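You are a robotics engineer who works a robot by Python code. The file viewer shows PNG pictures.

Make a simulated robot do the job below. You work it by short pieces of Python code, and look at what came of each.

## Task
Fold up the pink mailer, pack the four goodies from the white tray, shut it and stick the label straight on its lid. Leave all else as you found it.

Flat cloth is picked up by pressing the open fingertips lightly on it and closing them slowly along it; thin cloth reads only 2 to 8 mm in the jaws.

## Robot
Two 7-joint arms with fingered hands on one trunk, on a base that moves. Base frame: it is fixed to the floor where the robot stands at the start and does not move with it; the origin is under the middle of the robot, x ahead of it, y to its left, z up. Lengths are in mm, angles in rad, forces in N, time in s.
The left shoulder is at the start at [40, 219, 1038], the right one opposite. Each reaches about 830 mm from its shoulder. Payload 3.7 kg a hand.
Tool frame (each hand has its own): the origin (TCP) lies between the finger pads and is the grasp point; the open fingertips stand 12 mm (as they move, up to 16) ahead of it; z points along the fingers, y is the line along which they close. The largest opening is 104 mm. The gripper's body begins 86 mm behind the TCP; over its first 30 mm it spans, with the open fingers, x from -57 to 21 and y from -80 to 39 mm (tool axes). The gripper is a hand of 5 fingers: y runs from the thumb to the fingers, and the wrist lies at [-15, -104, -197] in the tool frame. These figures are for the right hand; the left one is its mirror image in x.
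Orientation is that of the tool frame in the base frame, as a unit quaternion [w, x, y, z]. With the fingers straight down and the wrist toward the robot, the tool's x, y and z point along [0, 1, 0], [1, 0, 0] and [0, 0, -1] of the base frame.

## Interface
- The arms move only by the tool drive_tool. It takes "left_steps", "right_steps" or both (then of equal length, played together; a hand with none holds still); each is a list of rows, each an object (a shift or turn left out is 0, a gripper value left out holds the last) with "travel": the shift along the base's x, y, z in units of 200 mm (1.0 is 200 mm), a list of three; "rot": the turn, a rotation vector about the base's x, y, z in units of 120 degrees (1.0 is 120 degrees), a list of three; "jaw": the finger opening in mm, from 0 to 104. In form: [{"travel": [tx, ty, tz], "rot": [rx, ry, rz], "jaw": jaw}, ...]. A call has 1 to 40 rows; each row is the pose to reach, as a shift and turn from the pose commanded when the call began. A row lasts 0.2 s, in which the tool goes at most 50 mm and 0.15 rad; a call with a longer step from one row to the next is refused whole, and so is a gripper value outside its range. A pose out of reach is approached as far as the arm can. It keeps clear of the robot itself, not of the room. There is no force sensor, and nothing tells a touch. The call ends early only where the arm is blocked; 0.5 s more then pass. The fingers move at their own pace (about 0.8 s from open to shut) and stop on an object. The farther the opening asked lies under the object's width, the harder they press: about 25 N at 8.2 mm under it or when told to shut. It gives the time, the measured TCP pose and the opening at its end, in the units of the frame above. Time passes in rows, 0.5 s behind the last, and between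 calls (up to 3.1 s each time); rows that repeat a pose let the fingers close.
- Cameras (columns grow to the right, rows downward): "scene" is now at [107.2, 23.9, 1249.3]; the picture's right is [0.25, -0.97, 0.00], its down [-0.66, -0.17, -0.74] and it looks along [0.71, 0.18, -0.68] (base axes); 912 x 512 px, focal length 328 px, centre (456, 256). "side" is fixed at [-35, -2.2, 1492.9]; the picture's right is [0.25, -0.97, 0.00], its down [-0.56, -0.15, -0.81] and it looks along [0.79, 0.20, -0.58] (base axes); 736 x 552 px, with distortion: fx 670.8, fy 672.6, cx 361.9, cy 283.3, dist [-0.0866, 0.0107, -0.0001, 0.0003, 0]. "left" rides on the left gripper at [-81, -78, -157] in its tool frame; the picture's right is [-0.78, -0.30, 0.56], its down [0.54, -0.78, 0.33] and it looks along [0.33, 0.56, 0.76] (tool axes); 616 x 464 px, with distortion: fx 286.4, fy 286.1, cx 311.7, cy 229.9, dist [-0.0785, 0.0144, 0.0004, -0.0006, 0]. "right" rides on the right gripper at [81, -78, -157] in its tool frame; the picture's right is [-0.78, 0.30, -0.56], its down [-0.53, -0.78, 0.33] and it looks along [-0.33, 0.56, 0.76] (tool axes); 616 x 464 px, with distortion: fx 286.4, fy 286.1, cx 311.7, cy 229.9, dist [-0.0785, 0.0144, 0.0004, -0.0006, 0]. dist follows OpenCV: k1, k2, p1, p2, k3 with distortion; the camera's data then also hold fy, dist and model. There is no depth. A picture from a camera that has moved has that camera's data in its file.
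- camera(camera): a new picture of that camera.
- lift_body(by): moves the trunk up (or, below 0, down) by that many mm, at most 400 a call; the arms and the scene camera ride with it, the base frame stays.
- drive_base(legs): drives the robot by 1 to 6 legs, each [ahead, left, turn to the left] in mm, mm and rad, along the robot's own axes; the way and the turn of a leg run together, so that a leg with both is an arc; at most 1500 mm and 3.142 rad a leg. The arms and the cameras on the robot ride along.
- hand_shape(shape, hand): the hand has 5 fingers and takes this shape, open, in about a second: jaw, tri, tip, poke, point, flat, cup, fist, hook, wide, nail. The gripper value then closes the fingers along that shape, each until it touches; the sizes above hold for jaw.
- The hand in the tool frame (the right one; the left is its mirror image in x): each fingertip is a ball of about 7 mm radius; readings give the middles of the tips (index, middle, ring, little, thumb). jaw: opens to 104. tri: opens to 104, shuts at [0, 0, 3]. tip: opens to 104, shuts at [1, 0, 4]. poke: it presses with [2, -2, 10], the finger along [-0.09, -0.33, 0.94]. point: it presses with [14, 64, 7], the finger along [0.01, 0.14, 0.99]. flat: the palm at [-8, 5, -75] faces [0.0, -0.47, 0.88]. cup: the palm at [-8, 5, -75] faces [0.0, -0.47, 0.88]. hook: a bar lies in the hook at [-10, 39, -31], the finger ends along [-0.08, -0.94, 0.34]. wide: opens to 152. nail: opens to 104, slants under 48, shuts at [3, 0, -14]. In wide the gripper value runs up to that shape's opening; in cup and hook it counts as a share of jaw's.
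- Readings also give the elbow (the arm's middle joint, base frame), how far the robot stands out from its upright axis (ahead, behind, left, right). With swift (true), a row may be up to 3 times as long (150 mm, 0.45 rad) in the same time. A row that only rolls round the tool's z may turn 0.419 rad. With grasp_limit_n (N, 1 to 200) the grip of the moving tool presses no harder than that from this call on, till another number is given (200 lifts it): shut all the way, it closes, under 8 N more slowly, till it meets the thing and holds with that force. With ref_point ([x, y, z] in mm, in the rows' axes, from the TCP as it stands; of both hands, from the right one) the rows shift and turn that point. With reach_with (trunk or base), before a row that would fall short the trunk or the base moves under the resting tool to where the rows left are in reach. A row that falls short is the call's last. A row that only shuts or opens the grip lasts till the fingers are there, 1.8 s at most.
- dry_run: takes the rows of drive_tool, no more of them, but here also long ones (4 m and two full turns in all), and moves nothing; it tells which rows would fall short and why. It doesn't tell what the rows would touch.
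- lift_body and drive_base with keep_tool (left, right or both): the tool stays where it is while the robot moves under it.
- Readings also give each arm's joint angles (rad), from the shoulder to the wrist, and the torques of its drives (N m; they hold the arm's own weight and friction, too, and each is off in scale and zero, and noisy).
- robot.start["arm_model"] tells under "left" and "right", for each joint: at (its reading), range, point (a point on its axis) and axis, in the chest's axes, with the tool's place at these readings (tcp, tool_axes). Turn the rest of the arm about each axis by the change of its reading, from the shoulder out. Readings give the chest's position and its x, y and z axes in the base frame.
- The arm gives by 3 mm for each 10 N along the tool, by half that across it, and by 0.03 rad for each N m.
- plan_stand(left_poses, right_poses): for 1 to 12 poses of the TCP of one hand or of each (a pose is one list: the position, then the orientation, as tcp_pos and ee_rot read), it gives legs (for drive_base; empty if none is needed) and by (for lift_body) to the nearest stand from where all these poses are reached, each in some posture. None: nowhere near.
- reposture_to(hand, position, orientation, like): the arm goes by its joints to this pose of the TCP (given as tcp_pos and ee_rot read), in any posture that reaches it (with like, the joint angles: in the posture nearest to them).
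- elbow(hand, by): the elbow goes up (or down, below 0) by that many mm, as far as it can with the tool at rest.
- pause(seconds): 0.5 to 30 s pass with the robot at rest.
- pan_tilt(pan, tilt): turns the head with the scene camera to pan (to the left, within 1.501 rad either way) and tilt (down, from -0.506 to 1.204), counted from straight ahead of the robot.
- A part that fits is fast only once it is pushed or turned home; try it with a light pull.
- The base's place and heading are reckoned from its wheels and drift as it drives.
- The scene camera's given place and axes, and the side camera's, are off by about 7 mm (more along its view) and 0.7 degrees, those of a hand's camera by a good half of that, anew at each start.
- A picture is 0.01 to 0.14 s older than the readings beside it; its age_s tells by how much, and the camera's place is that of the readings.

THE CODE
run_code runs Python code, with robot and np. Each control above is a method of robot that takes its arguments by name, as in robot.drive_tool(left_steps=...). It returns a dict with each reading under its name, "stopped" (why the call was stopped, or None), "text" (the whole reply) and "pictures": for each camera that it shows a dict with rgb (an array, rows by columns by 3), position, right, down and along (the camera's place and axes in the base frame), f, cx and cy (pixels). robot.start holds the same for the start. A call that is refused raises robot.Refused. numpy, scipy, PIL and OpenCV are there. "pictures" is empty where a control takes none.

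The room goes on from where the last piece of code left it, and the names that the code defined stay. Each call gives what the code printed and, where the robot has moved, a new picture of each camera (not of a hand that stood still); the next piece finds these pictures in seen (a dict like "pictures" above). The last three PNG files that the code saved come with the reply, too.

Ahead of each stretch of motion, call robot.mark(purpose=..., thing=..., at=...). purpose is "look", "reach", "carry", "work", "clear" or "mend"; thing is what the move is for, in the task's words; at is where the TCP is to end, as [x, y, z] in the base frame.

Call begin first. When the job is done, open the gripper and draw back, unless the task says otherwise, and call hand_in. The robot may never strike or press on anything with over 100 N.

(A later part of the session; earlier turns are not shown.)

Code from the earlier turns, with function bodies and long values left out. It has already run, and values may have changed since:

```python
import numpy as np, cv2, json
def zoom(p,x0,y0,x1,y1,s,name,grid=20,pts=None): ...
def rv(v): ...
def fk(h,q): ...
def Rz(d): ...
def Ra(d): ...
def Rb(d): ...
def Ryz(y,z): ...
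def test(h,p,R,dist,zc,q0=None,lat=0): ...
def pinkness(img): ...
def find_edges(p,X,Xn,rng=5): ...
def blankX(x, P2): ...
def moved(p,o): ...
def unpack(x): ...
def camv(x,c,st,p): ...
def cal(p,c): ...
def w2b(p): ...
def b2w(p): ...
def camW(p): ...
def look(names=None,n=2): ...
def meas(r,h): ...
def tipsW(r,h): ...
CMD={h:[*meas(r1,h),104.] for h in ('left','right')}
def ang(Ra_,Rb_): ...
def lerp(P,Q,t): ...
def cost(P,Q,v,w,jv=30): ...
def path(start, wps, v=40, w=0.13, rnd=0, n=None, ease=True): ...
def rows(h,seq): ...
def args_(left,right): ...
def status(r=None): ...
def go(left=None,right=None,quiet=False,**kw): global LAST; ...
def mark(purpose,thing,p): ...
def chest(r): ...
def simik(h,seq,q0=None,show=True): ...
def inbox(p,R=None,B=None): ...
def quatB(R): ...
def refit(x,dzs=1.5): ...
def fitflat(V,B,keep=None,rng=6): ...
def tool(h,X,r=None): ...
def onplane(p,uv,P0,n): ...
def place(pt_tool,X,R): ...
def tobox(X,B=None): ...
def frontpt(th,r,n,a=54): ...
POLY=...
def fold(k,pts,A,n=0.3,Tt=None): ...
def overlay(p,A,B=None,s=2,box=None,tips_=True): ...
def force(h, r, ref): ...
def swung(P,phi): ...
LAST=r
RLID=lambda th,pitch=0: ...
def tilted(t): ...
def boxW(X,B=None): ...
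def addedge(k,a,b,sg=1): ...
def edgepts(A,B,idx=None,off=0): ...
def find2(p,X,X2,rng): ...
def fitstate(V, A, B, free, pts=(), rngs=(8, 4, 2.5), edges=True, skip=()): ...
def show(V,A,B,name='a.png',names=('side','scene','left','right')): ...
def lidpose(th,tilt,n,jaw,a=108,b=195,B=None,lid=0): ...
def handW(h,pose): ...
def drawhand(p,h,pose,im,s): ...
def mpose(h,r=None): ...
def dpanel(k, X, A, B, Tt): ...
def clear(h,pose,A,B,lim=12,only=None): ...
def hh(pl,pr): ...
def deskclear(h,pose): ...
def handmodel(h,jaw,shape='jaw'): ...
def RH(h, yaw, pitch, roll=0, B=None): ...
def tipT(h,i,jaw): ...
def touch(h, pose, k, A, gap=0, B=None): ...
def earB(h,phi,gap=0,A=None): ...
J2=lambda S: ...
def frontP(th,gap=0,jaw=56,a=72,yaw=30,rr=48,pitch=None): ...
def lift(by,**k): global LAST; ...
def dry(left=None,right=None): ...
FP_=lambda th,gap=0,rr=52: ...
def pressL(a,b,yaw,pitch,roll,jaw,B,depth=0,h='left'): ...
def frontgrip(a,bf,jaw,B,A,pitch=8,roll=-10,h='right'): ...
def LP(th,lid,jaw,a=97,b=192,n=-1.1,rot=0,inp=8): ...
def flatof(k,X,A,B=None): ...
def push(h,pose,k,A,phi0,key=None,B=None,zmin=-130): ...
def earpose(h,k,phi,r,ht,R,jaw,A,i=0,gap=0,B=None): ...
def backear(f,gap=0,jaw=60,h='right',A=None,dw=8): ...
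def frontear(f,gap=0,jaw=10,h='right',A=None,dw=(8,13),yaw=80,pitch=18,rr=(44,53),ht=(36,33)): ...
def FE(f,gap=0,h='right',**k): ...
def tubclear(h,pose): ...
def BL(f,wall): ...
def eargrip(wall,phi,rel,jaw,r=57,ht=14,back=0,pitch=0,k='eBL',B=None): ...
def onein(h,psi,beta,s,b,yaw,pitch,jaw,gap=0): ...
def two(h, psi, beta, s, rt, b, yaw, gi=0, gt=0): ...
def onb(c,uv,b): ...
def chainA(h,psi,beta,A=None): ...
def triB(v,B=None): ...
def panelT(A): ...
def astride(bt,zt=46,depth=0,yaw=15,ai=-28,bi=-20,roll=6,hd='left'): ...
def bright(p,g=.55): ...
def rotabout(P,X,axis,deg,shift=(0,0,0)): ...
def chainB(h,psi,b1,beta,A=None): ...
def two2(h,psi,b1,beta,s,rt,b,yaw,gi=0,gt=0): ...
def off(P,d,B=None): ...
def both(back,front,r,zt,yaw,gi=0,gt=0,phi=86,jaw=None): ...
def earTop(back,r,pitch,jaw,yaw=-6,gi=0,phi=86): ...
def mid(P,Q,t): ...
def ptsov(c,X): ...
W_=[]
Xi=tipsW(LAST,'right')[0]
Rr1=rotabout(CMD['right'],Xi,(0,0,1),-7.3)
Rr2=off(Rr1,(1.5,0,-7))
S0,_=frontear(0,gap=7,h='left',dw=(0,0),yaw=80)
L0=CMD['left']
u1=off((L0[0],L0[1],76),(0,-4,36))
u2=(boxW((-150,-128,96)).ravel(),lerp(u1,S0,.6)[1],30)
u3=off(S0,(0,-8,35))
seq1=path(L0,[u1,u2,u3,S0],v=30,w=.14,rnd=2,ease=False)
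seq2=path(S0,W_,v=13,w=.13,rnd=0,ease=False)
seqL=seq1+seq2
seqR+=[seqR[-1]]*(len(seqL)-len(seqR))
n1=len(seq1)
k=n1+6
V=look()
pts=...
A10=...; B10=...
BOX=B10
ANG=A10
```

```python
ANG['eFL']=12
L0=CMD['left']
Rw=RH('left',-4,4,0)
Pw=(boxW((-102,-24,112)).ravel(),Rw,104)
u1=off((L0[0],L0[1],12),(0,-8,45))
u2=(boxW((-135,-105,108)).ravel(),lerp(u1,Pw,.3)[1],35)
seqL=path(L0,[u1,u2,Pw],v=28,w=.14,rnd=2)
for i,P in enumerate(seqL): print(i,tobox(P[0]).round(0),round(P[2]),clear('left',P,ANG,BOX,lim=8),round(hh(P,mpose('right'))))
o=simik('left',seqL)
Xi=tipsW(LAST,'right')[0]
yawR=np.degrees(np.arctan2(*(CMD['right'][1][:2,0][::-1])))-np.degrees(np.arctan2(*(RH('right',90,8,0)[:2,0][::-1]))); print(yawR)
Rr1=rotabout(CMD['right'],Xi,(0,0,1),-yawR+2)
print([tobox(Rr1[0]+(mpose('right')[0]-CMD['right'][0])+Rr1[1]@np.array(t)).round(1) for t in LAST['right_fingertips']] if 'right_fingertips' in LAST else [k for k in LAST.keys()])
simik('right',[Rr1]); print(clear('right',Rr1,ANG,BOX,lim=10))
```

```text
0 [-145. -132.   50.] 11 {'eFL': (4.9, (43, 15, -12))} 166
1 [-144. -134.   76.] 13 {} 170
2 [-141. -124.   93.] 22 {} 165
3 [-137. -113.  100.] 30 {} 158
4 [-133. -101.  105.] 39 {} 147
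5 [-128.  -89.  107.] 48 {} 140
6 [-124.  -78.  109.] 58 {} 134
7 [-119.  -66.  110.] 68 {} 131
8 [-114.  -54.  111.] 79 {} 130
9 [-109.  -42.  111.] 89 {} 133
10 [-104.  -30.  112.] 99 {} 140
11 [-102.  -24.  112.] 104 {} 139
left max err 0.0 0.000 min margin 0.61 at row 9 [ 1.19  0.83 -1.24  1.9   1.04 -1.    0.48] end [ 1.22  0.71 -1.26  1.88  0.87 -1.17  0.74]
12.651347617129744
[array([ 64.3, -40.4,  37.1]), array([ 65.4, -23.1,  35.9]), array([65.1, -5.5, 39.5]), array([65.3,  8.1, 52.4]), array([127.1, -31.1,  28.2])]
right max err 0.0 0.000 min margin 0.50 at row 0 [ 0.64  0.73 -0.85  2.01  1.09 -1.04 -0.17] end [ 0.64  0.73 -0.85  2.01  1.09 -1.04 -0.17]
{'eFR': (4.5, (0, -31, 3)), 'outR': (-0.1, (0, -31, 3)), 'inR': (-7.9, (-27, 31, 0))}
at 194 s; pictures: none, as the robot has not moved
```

```python
mark('mend','front and back walls of the pink mailer',Pw[0])
go(left=seqL,quiet=True)
r=robot.hand_shape(shape='wide',hand='left'); LAST=r; CMD['left'][2]=152
status(r)
V=look()
A11,B11=fitstate(V,{**ANG,'eFL':0},BOX,['front','back','lid','x','y','yaw'],skip=('eFR','eBR','eBL','spR','inR','outR','eFL'),rngs=(6,3,2.5))
show(V,A11,B11,'a.png')
```

```text
left p [-102.6  118.2  112. ] err [0.4 0.8 0. ] rot err [-0.1 -0.  -0.1] gap 150.7 q [ 1.42  0.74 -1.52  1.89  0.93 -1.04  0.86]
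   tips [[-5.3, 82.2, -13.4], [11.3, 80.1, -10.9], [26.3, 79.0, -12.5], [45.0, 74.3, -33.4], [-1.6, -83.5, -14.7]] tq [13.75, 0.63, 6.74, 0.24, -0.55, 0.6, -0.02]
right p [67.9 20.8 35.2] err [2.4 1.9 0.5] rot err [-0.1  0.3 -0.2] gap 45.7 q [ 0.68  0.7  -0.83  1.89  1.32 -1.08 -0.47]
   tips [[5.4, 30.8, 3.8], [-10.9, 30.1, 4.6], [-28.5, 30.3, 1.0], [-42.0, 31.5, -11.9], [0.1, -31.5, 4.1]] tq [13.62, 3.21, 2.51, 2.69, 0.36, 0.85, 0.03]
t 198.1 stopped None chest [213.5, -248.0, 1207.9]
fit {'front': 82.0, 'back': 78.6, 'lid': -13.2, 'x': -2.7, 'y': 89.4, 'yaw': -28.3} {'dustR': 47, 'tuck': 93, 'inL': 64, 'dustL': 75, 'front': 37} pts
at 198 s; pictures: scene, left, side, a.png
```

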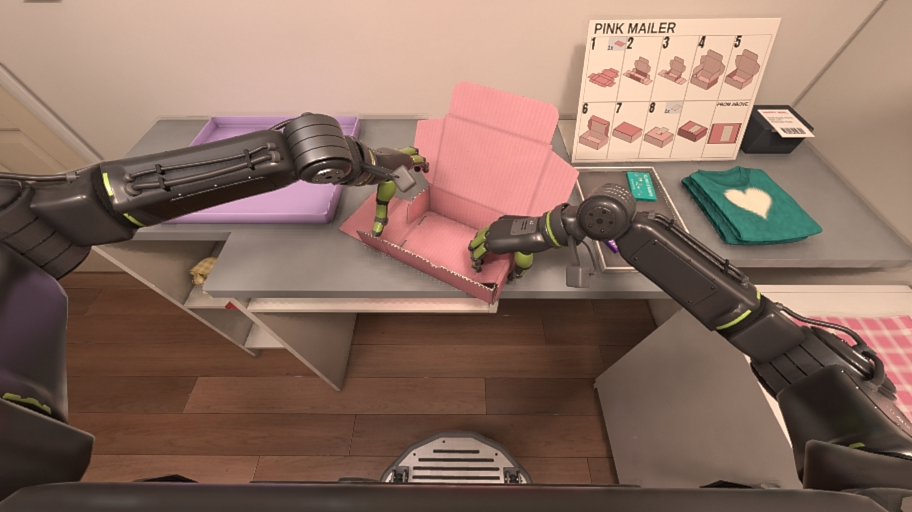

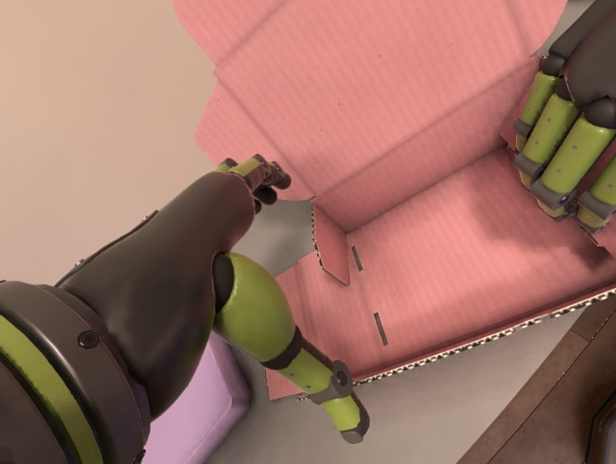

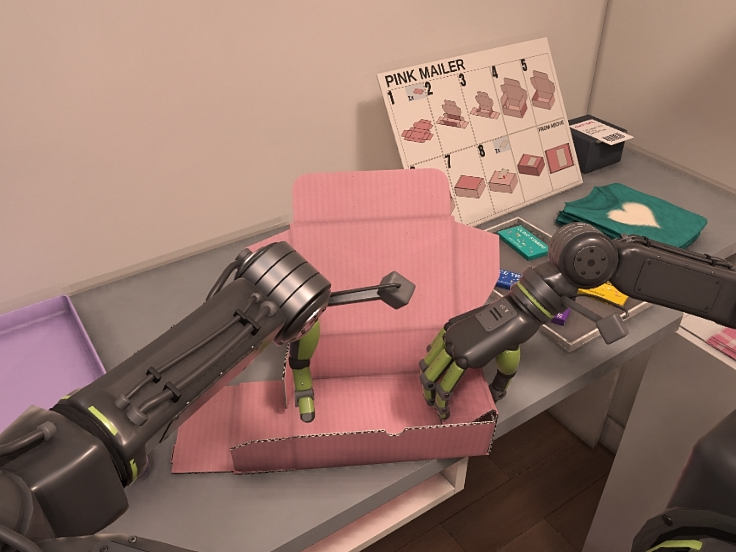

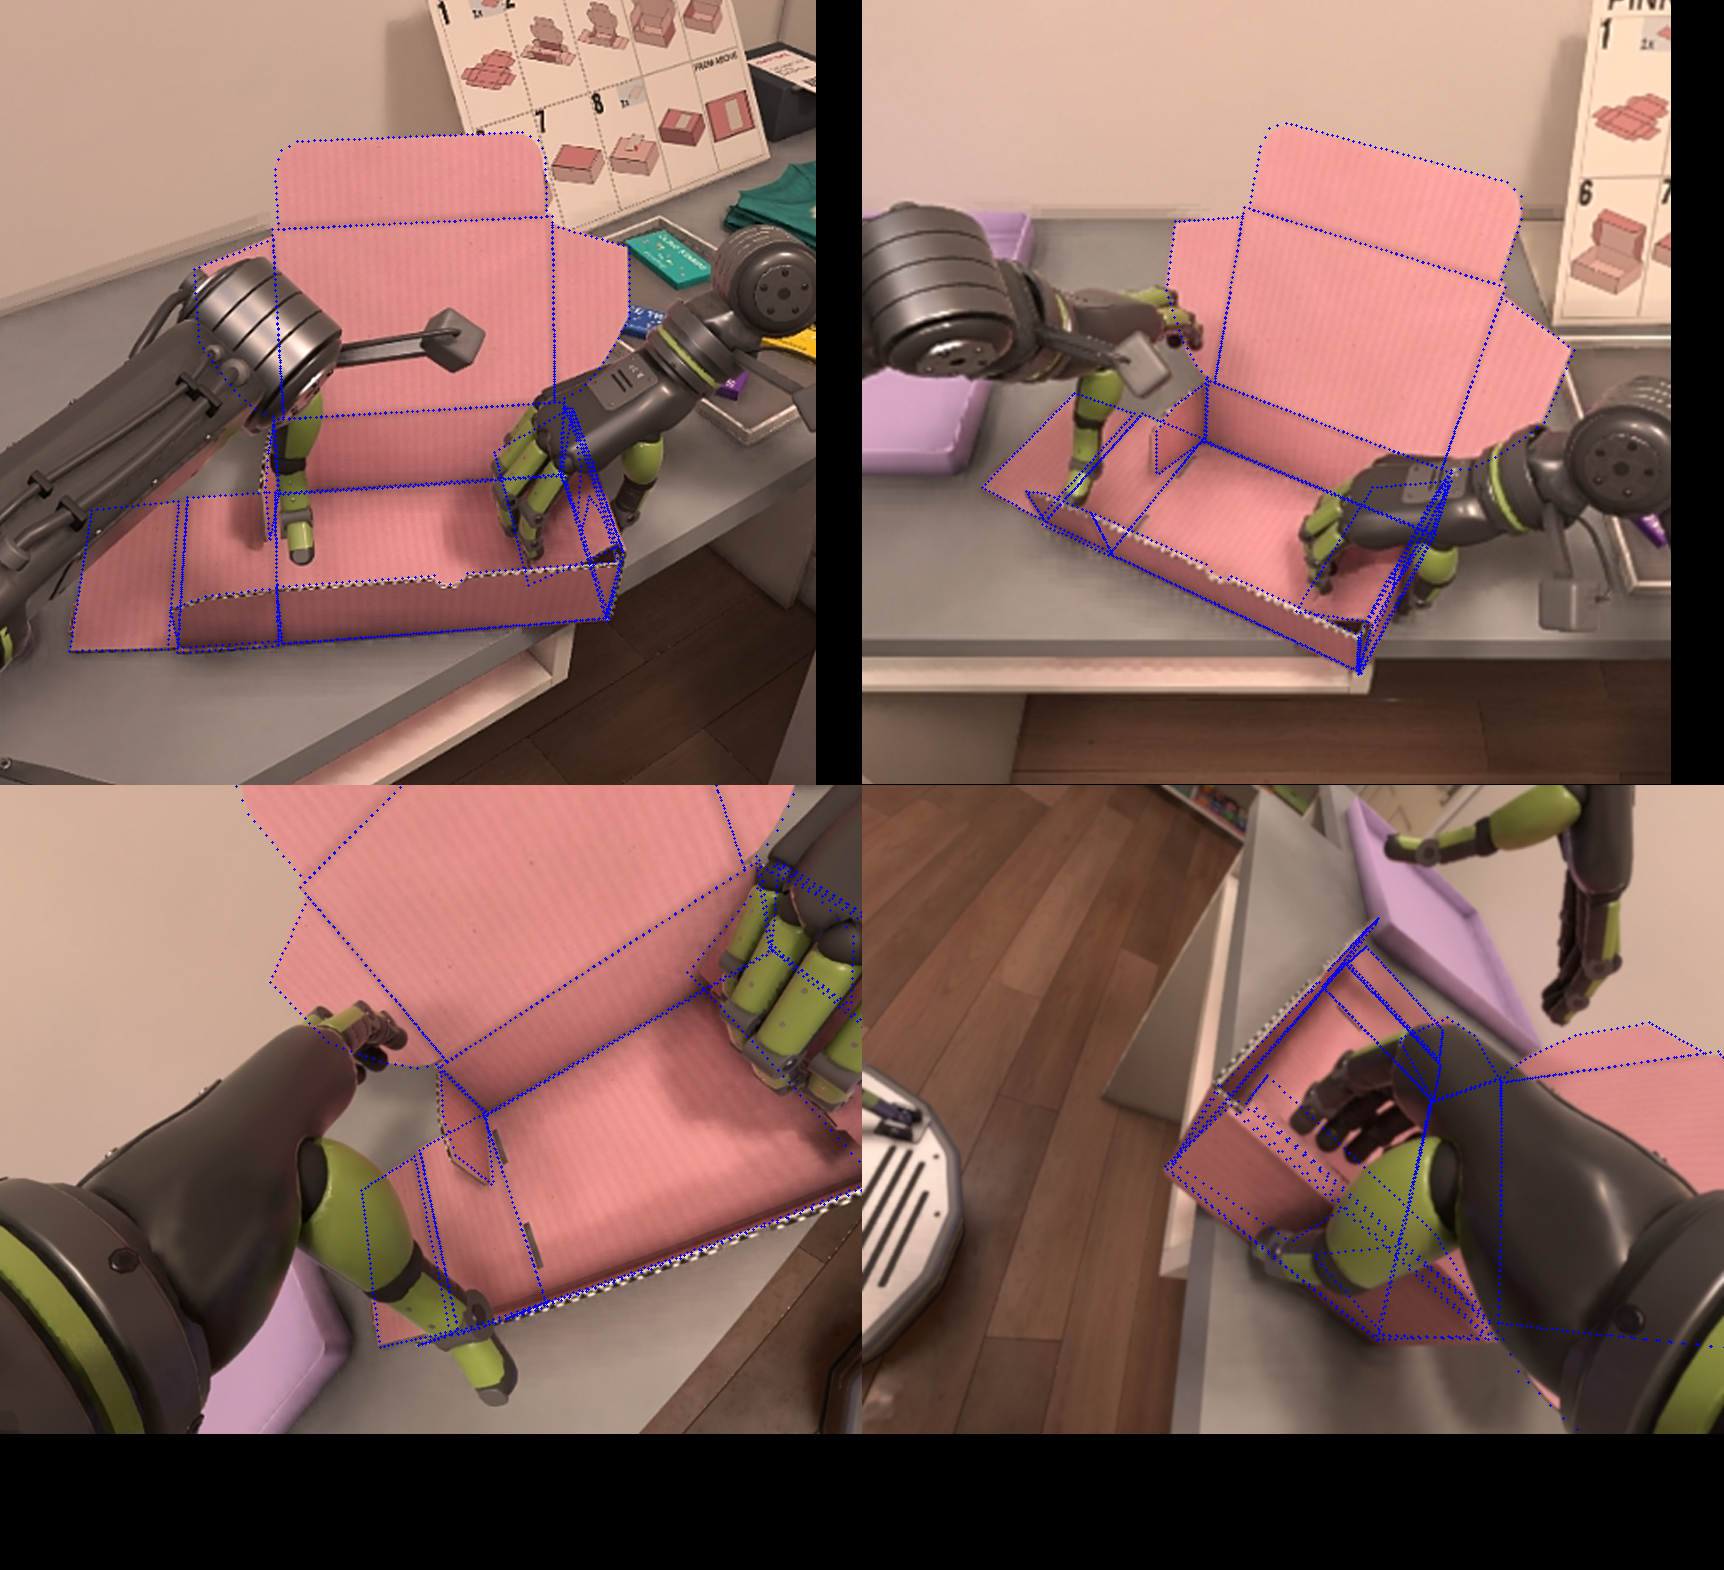

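```python
BOX=B11; ANG={**A11,'back':80,'lid':-15.5,'eBL':83}
def topX(back,r,gi=0,phi=None):
    A={**ANG,'back':back}; 
    if phi: A['eBL']=phi
    hh_=65-2*r/45.5
    return fold('eBL',(-(112.5+r),74+hh_+7.2+gi),A,n=-1.1)[0]
def wpose(X,tip,pitch,jaw,yaw=-4):
    R=RH('left',yaw,pitch,0); return (place(tip,boxW(X).ravel(),R),R,jaw)
Ph=wpose(topX(80,33)+[0,0,15],(11.2,70,-3),0,128)
seq=path(CMD['left'],[Ph],v=10,w=.1); print(len(seq),tobox(Ph[0]).round(1))
mark('reach','back-left ear and front wall of the pink mailer',Ph[0])
go(left=seq)
V=look()
E=fold('eBL',POLY['eBL'],ANG,n=-1.1)
zoom(V['left'],250,150,390,300,7,'a.png',10,pts=ptsov('left',E))
zoom(V['scene'],370,150,460,260,9,'c.png',10,pts=ptsov('scene',E))
print([tobox(t).round(1) for t in tipsW(LAST,'left')],topX(80,33).round(1))
```

```text
4 [-101.4  -14.7   87. ]
left p [-98.5 123.7  88. ] err [ 0.5 -0.8  1. ] rot err [ 0.3 -0.2 -0. ] gap 128.9 q [ 1.4   0.68 -1.54  1.79  0.96 -1.05  0.82]
   tips [[-5.2, 70.9, -3.7], [10.5, 70.4, -3.1], [27.0, 71.6, -5.9], [42.9, 68.5, -28.8], [-0.2, -71.5, -6.6]] tq [13.71, -0.5, 6.71, 0.05, -0.45, 0.54, -0.03]
right p [67.9 20.4 34.7] err [2.3 1.5 0. ] rot err [-0.2  0.2 -0.2] gap 47.3 q [ 0.68  0.7  -0.83  1.89  1.32 -1.08 -0.47]
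   tips [[6.2, 29.7, 3.4], [-10.9, 30.1, 4.6], [-28.5, 30.3, 1.0], [-42.0, 31.5, -11.9], [0.0, -31.2, 3.1]] tq [13.71, 3.51, 2.94, 2.9, 0.44, 0.98, 0.0]
t 199.4 stopped None chest [213.7, -247.9, 1207.9]
[array([-100.3,   55.9,   92.1]), array([-115.9,   54.3,   91.5]), array([-132.5,   54.4,   94.3]), array([-148.2,   50. ,  117.1]), array([-95.5, -86.5,  94.2])] [-117.5   54.3   75. ]
at 199 s; pictures: scene, left, side, a.png, c.png
```

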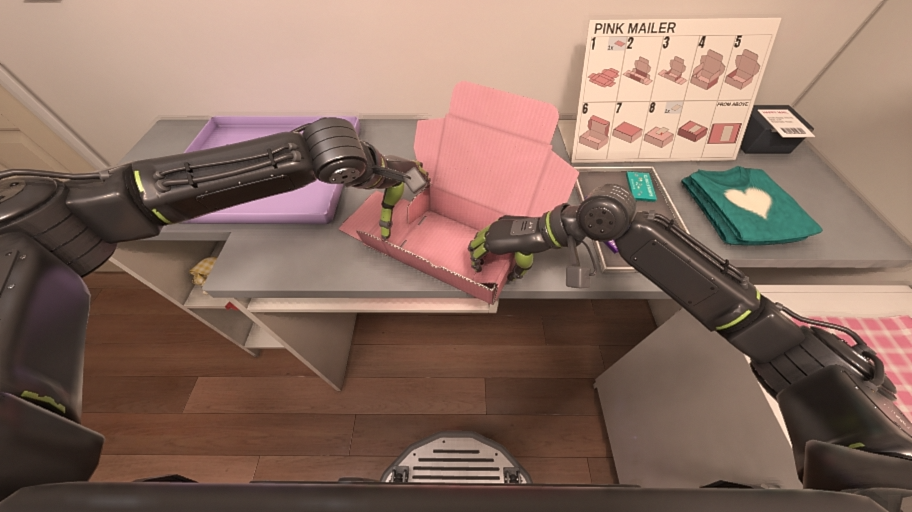

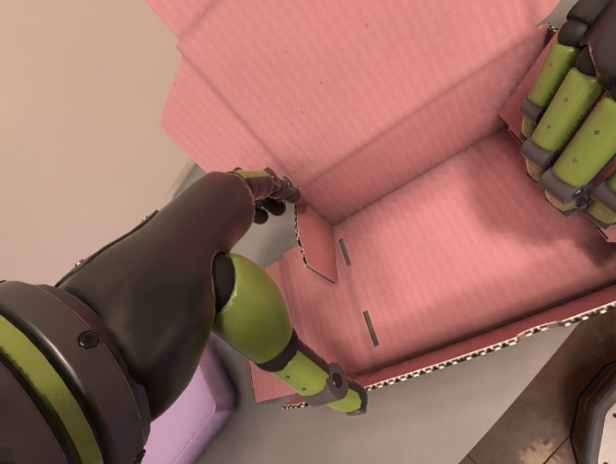

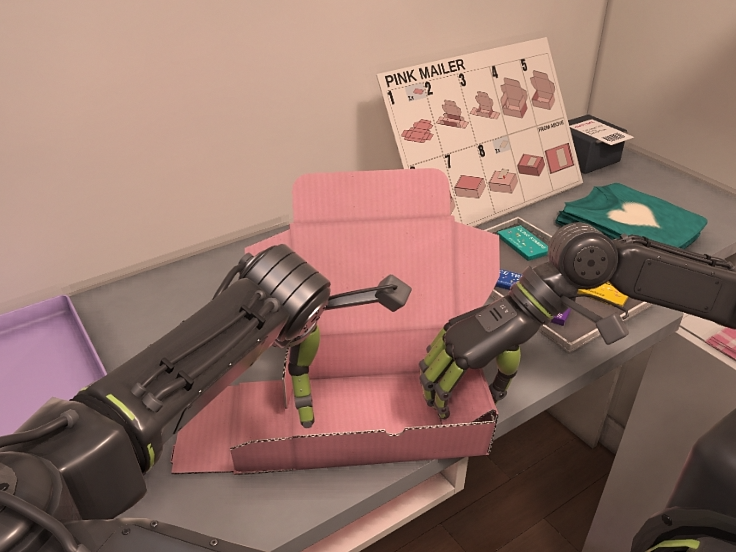

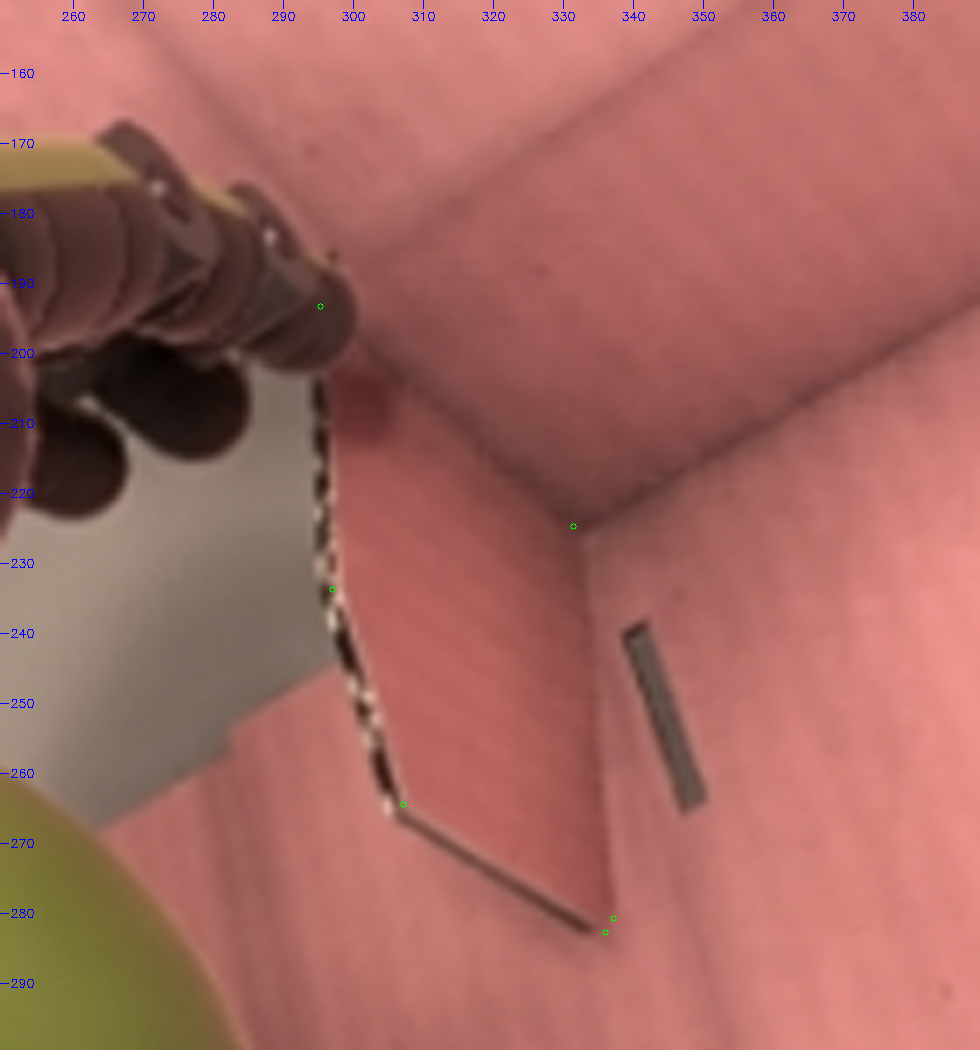

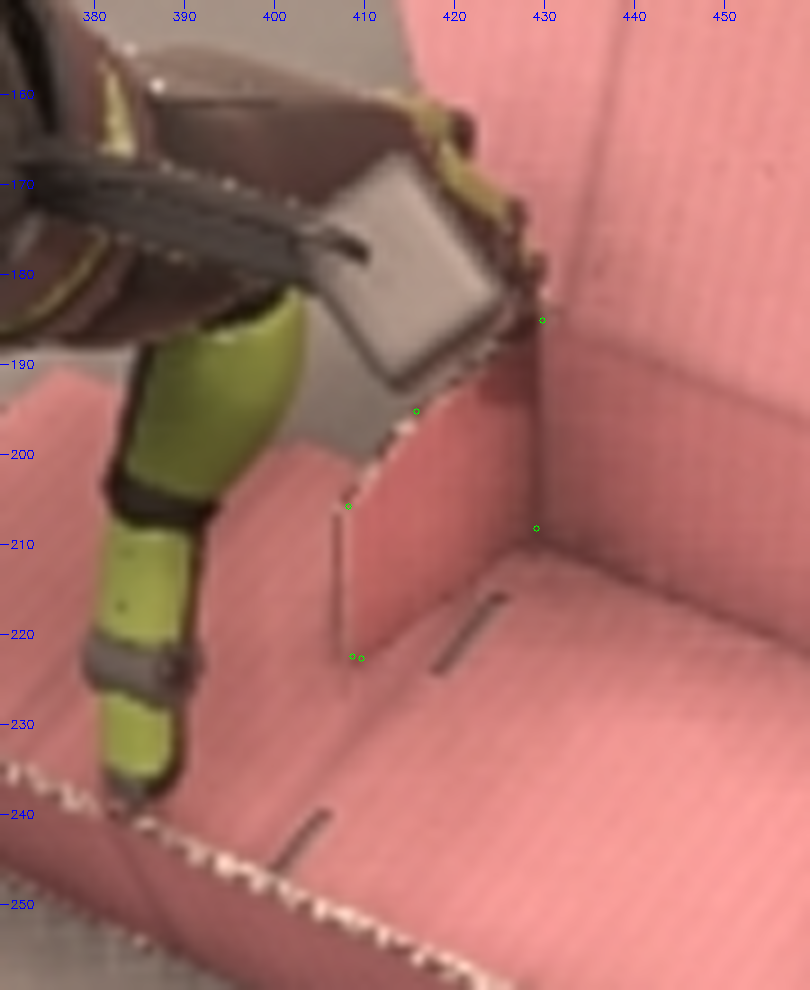

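```python
tp=(10.8,70.4,-3.1); dx=np.array([-1.7,0,-.7])
Q=[wpose(topX(80,33,2)+dx,tp,0,128),wpose(topX(80,33,-1)+dx,tp,0,128),wpose(topX(85,33,-2)+dx,tp,0.5,128),wpose(topX(90.5,33,-3.5)+dx,tp,2,128),wpose(topX(91,33,-6)+dx,tp,3,128)]
seq=path(CMD['left'],[(*Q[0],8)]+[(*q,4) for q in Q[1:]],w=.1); print(len(seq))
mark('work','back wall of the pink mailer',Q[-1][0])
go(left=seq)
V=look()
A12,B12=fitstate(V,{**ANG,'eFL':0,'back':89},BOX,['front','back','lid','x','y','yaw'],skip=('eFR','eBR','eBL','spR','inR','outR','eFL'),rngs=(6,3,2.5))
show(V,A12,B12,'a.png')
print([tobox(t,B12).round(1) for t in tipsW(LAST,'left')],topX(90,33).round(1))
```

```text
9
left p [-108.4  112.4   60.5] err [-0.8 -0.7  4.2] rot err [ 1.5 -0.3 -0.1] gap 128.3 q [ 1.32  0.74 -1.56  1.87  0.78 -0.96  0.91]
   tips [[-5.6, 70.3, -4.1], [12.3, 70.4, -2.6], [27.0, 71.6, -5.9], [42.9, 68.5, -28.8], [0.1, -71.1, -5.0]] tq [9.16, 0.87, 3.11, 0.16, 0.13, -0.16, 0.02]
right p [67.8 20.2 35. ] err [2.2 1.3 0.3] rot err [-0.1  0.3 -0.2] gap 47.0 q [ 0.68  0.7  -0.84  1.89  1.32 -1.08 -0.48]
   tips [[5.7, 30.8, 4.2], [-10.9, 30.1, 4.6], [-28.5, 30.3, 1.0], [-42.0, 31.5, -11.9], [0.0, -31.2, 3.1]] tq [14.07, 2.6, 2.93, 2.78, 0.55, 0.97, 0.02]
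t 201.8 stopped None chest [212.9, -249.6, 1208.5]
fit {'front': 80.9, 'back': 91.5, 'lid': -17.1, 'x': -2.3, 'y': 90.5, 'yaw': -28.0} {'dustR': 39, 'tuck': 84, 'inL': 43, 'dustL': 98, 'front': 38} pts 
[array([-102.7,   39.7,   70. ]), array([-120.6,   38.8,   68.6]), array([-135.3,   38.8,   72.1]), array([-150.7,   33. ,   94.8]), array([ -99.6, -101.4,   60. ])] [-117.5   41.5   70.4]
at 202 s; pictures: scene, left, side, a.png
```

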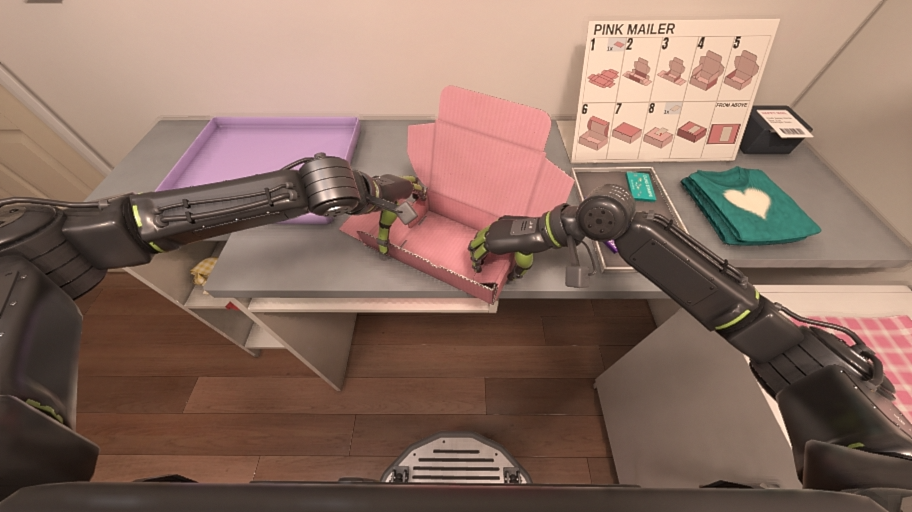

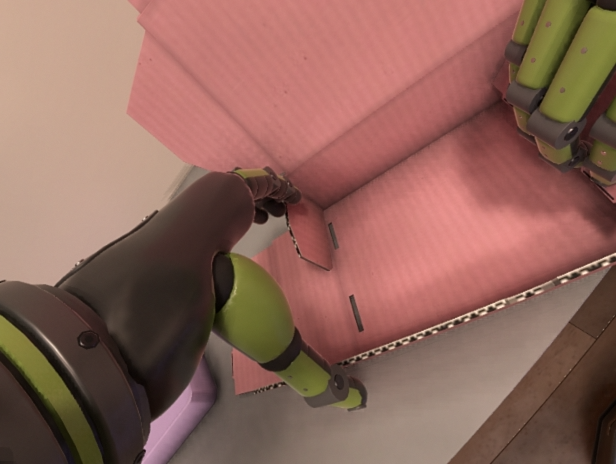

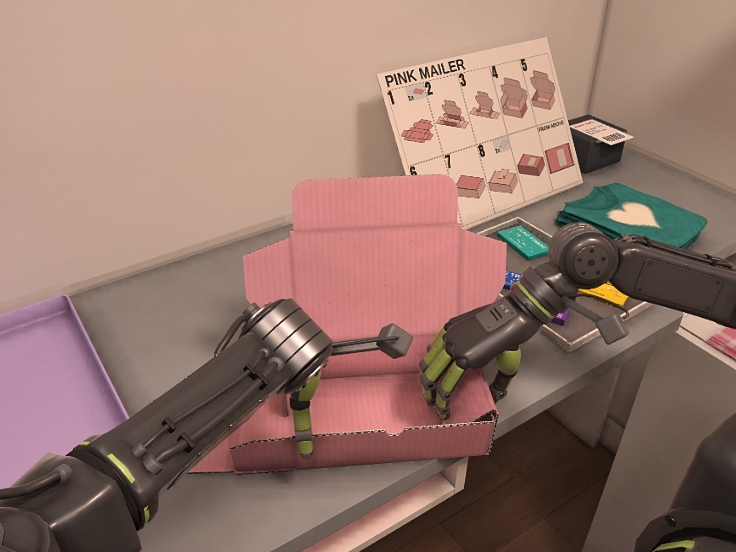

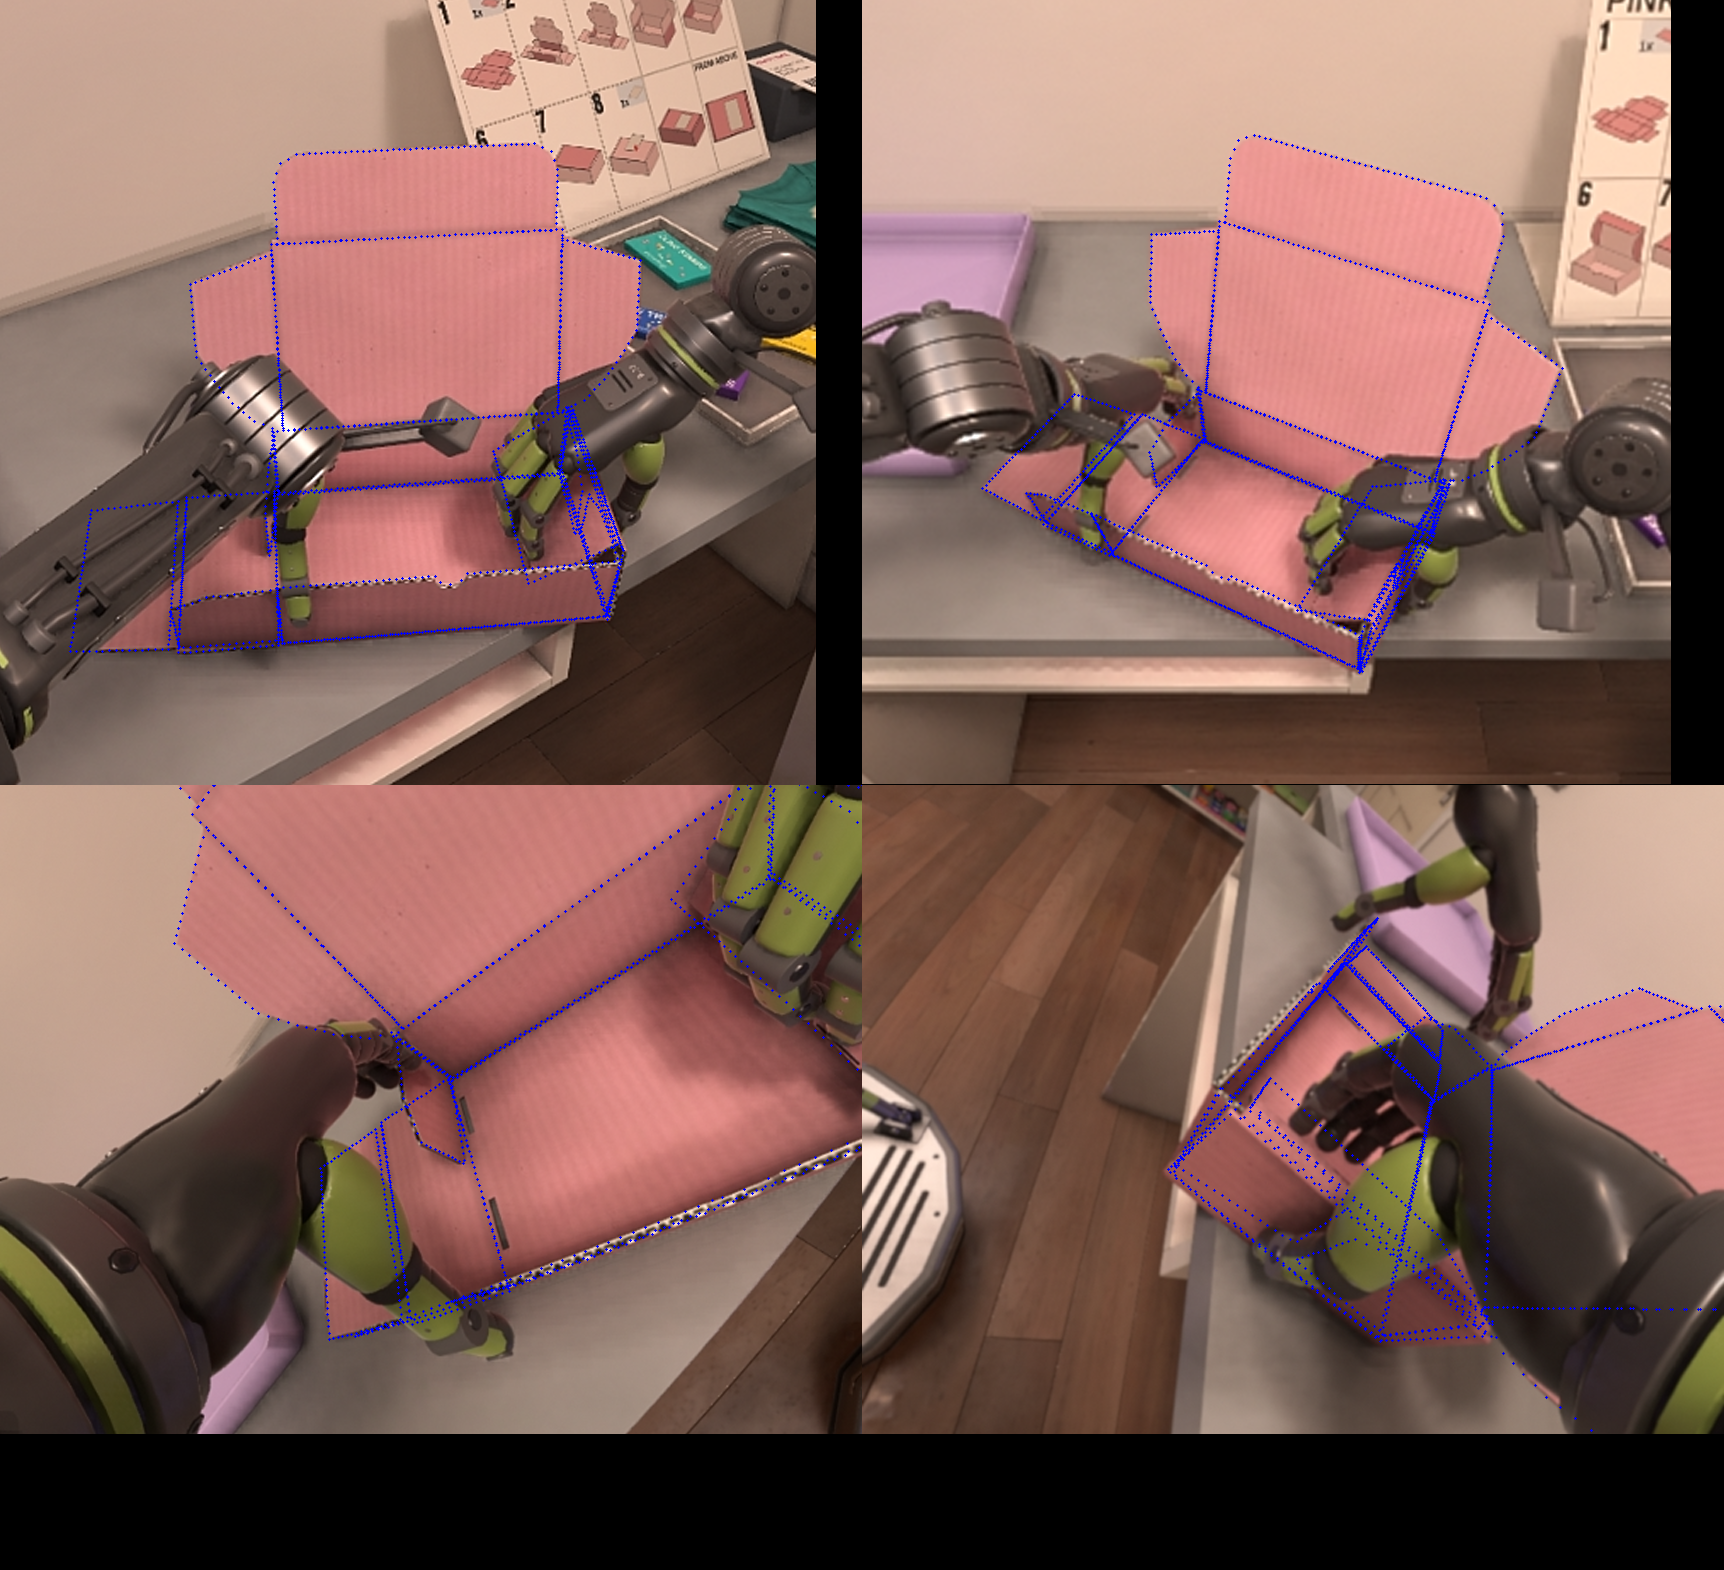

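```python
Xc=topX(91,33,-6)+dx+np.array([1.2,0,0])
def tipw(j): return np.array([11,np.interp(j,[104,128,152],[59.2,70.4,80.1]),np.polyval(np.polyfit([104,128,152],[3.9,-3.1,-10.9],2),j)])
seq=[wpose(Xc,tipw(j),3,j) for j in [124.5,121,117.5,114,110.5]]
mark('work','front wall of the pink mailer',seq[-1][0])
go(left=seq)
V=look()
A13,B13=fitstate(V,{**A12,'front':89},B12,['front','back','lid','x','y','yaw'],skip=('eFR','eBR','eBL','spR','inR','outR','eFL'),rngs=(6,3,2.5))
show(V,A13,B13,'a.png')
print([tobox(t,B13).round(1) for t in tipsW(LAST,'left')]);print([tobox(t,B13).round(1) for t in tipsW(LAST,'right')])
zoom(V['left'],230,150,370,290,7,'b.png',10)
```

```text
left p [-104.1  117.7   61.8] err [-1.  -2.  -0.1] rot err [-0.1  0.2 -0. ] gap 111.7 q [ 1.33  0.72 -1.56  1.83  0.83 -0.98  0.88]
   tips [[-6.0, 61.5, 0.2], [10.8, 61.6, 1.5], [27.2, 61.9, -0.9], [43.2, 60.2, -21.1], [-0.2, -69.2, -2.4]] tq [13.94, -0.35, 6.45, 0.65, -0.52, 0.45, 0.02]
right p [67.9 20.6 35. ] err [2.4 1.8 0.3] rot err [-0.1  0.3 -0.2] gap 47.0 q [ 0.68  0.7  -0.83  1.89  1.32 -1.08 -0.47]
   tips [[5.7, 30.8, 4.2], [-10.9, 30.1, 4.6], [-28.5, 30.3, 1.0], [-42.0, 31.5, -11.9], [0.0, -31.2, 3.1]] tq [12.67, 3.97, 2.83, 3.02, 0.61, 0.89, -0.02]
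t 203.6 stopped None chest [213.3, -246.5, 1209.8]
fit {'front': 85.9, 'back': 90.0, 'lid': -11.6, 'x': -5.2, 'y': 96.6, 'yaw': -27.2} {'front': 3, 'dustR': 7, 'inL': 11, 'tuck': 1} pts 
[array([-94.6,  35.2,  64.6]), array([-111.4,   34.5,   63.3]), array([-127.8,   33.8,   65.8]), array([-143.6,   30.3,   85.9]), array([-93.8, -95.6,  60.9])]
[array([ 70.4, -45.7,  35.5]), array([ 67.8, -29.3,  35. ]), array([ 64.8, -11.9,  38.6]), array([62.9,  1.5, 51.5]), array([129.6, -28.2,  27.2])]
at 204 s; pictures: scene, left, side, a.png, b.png
```

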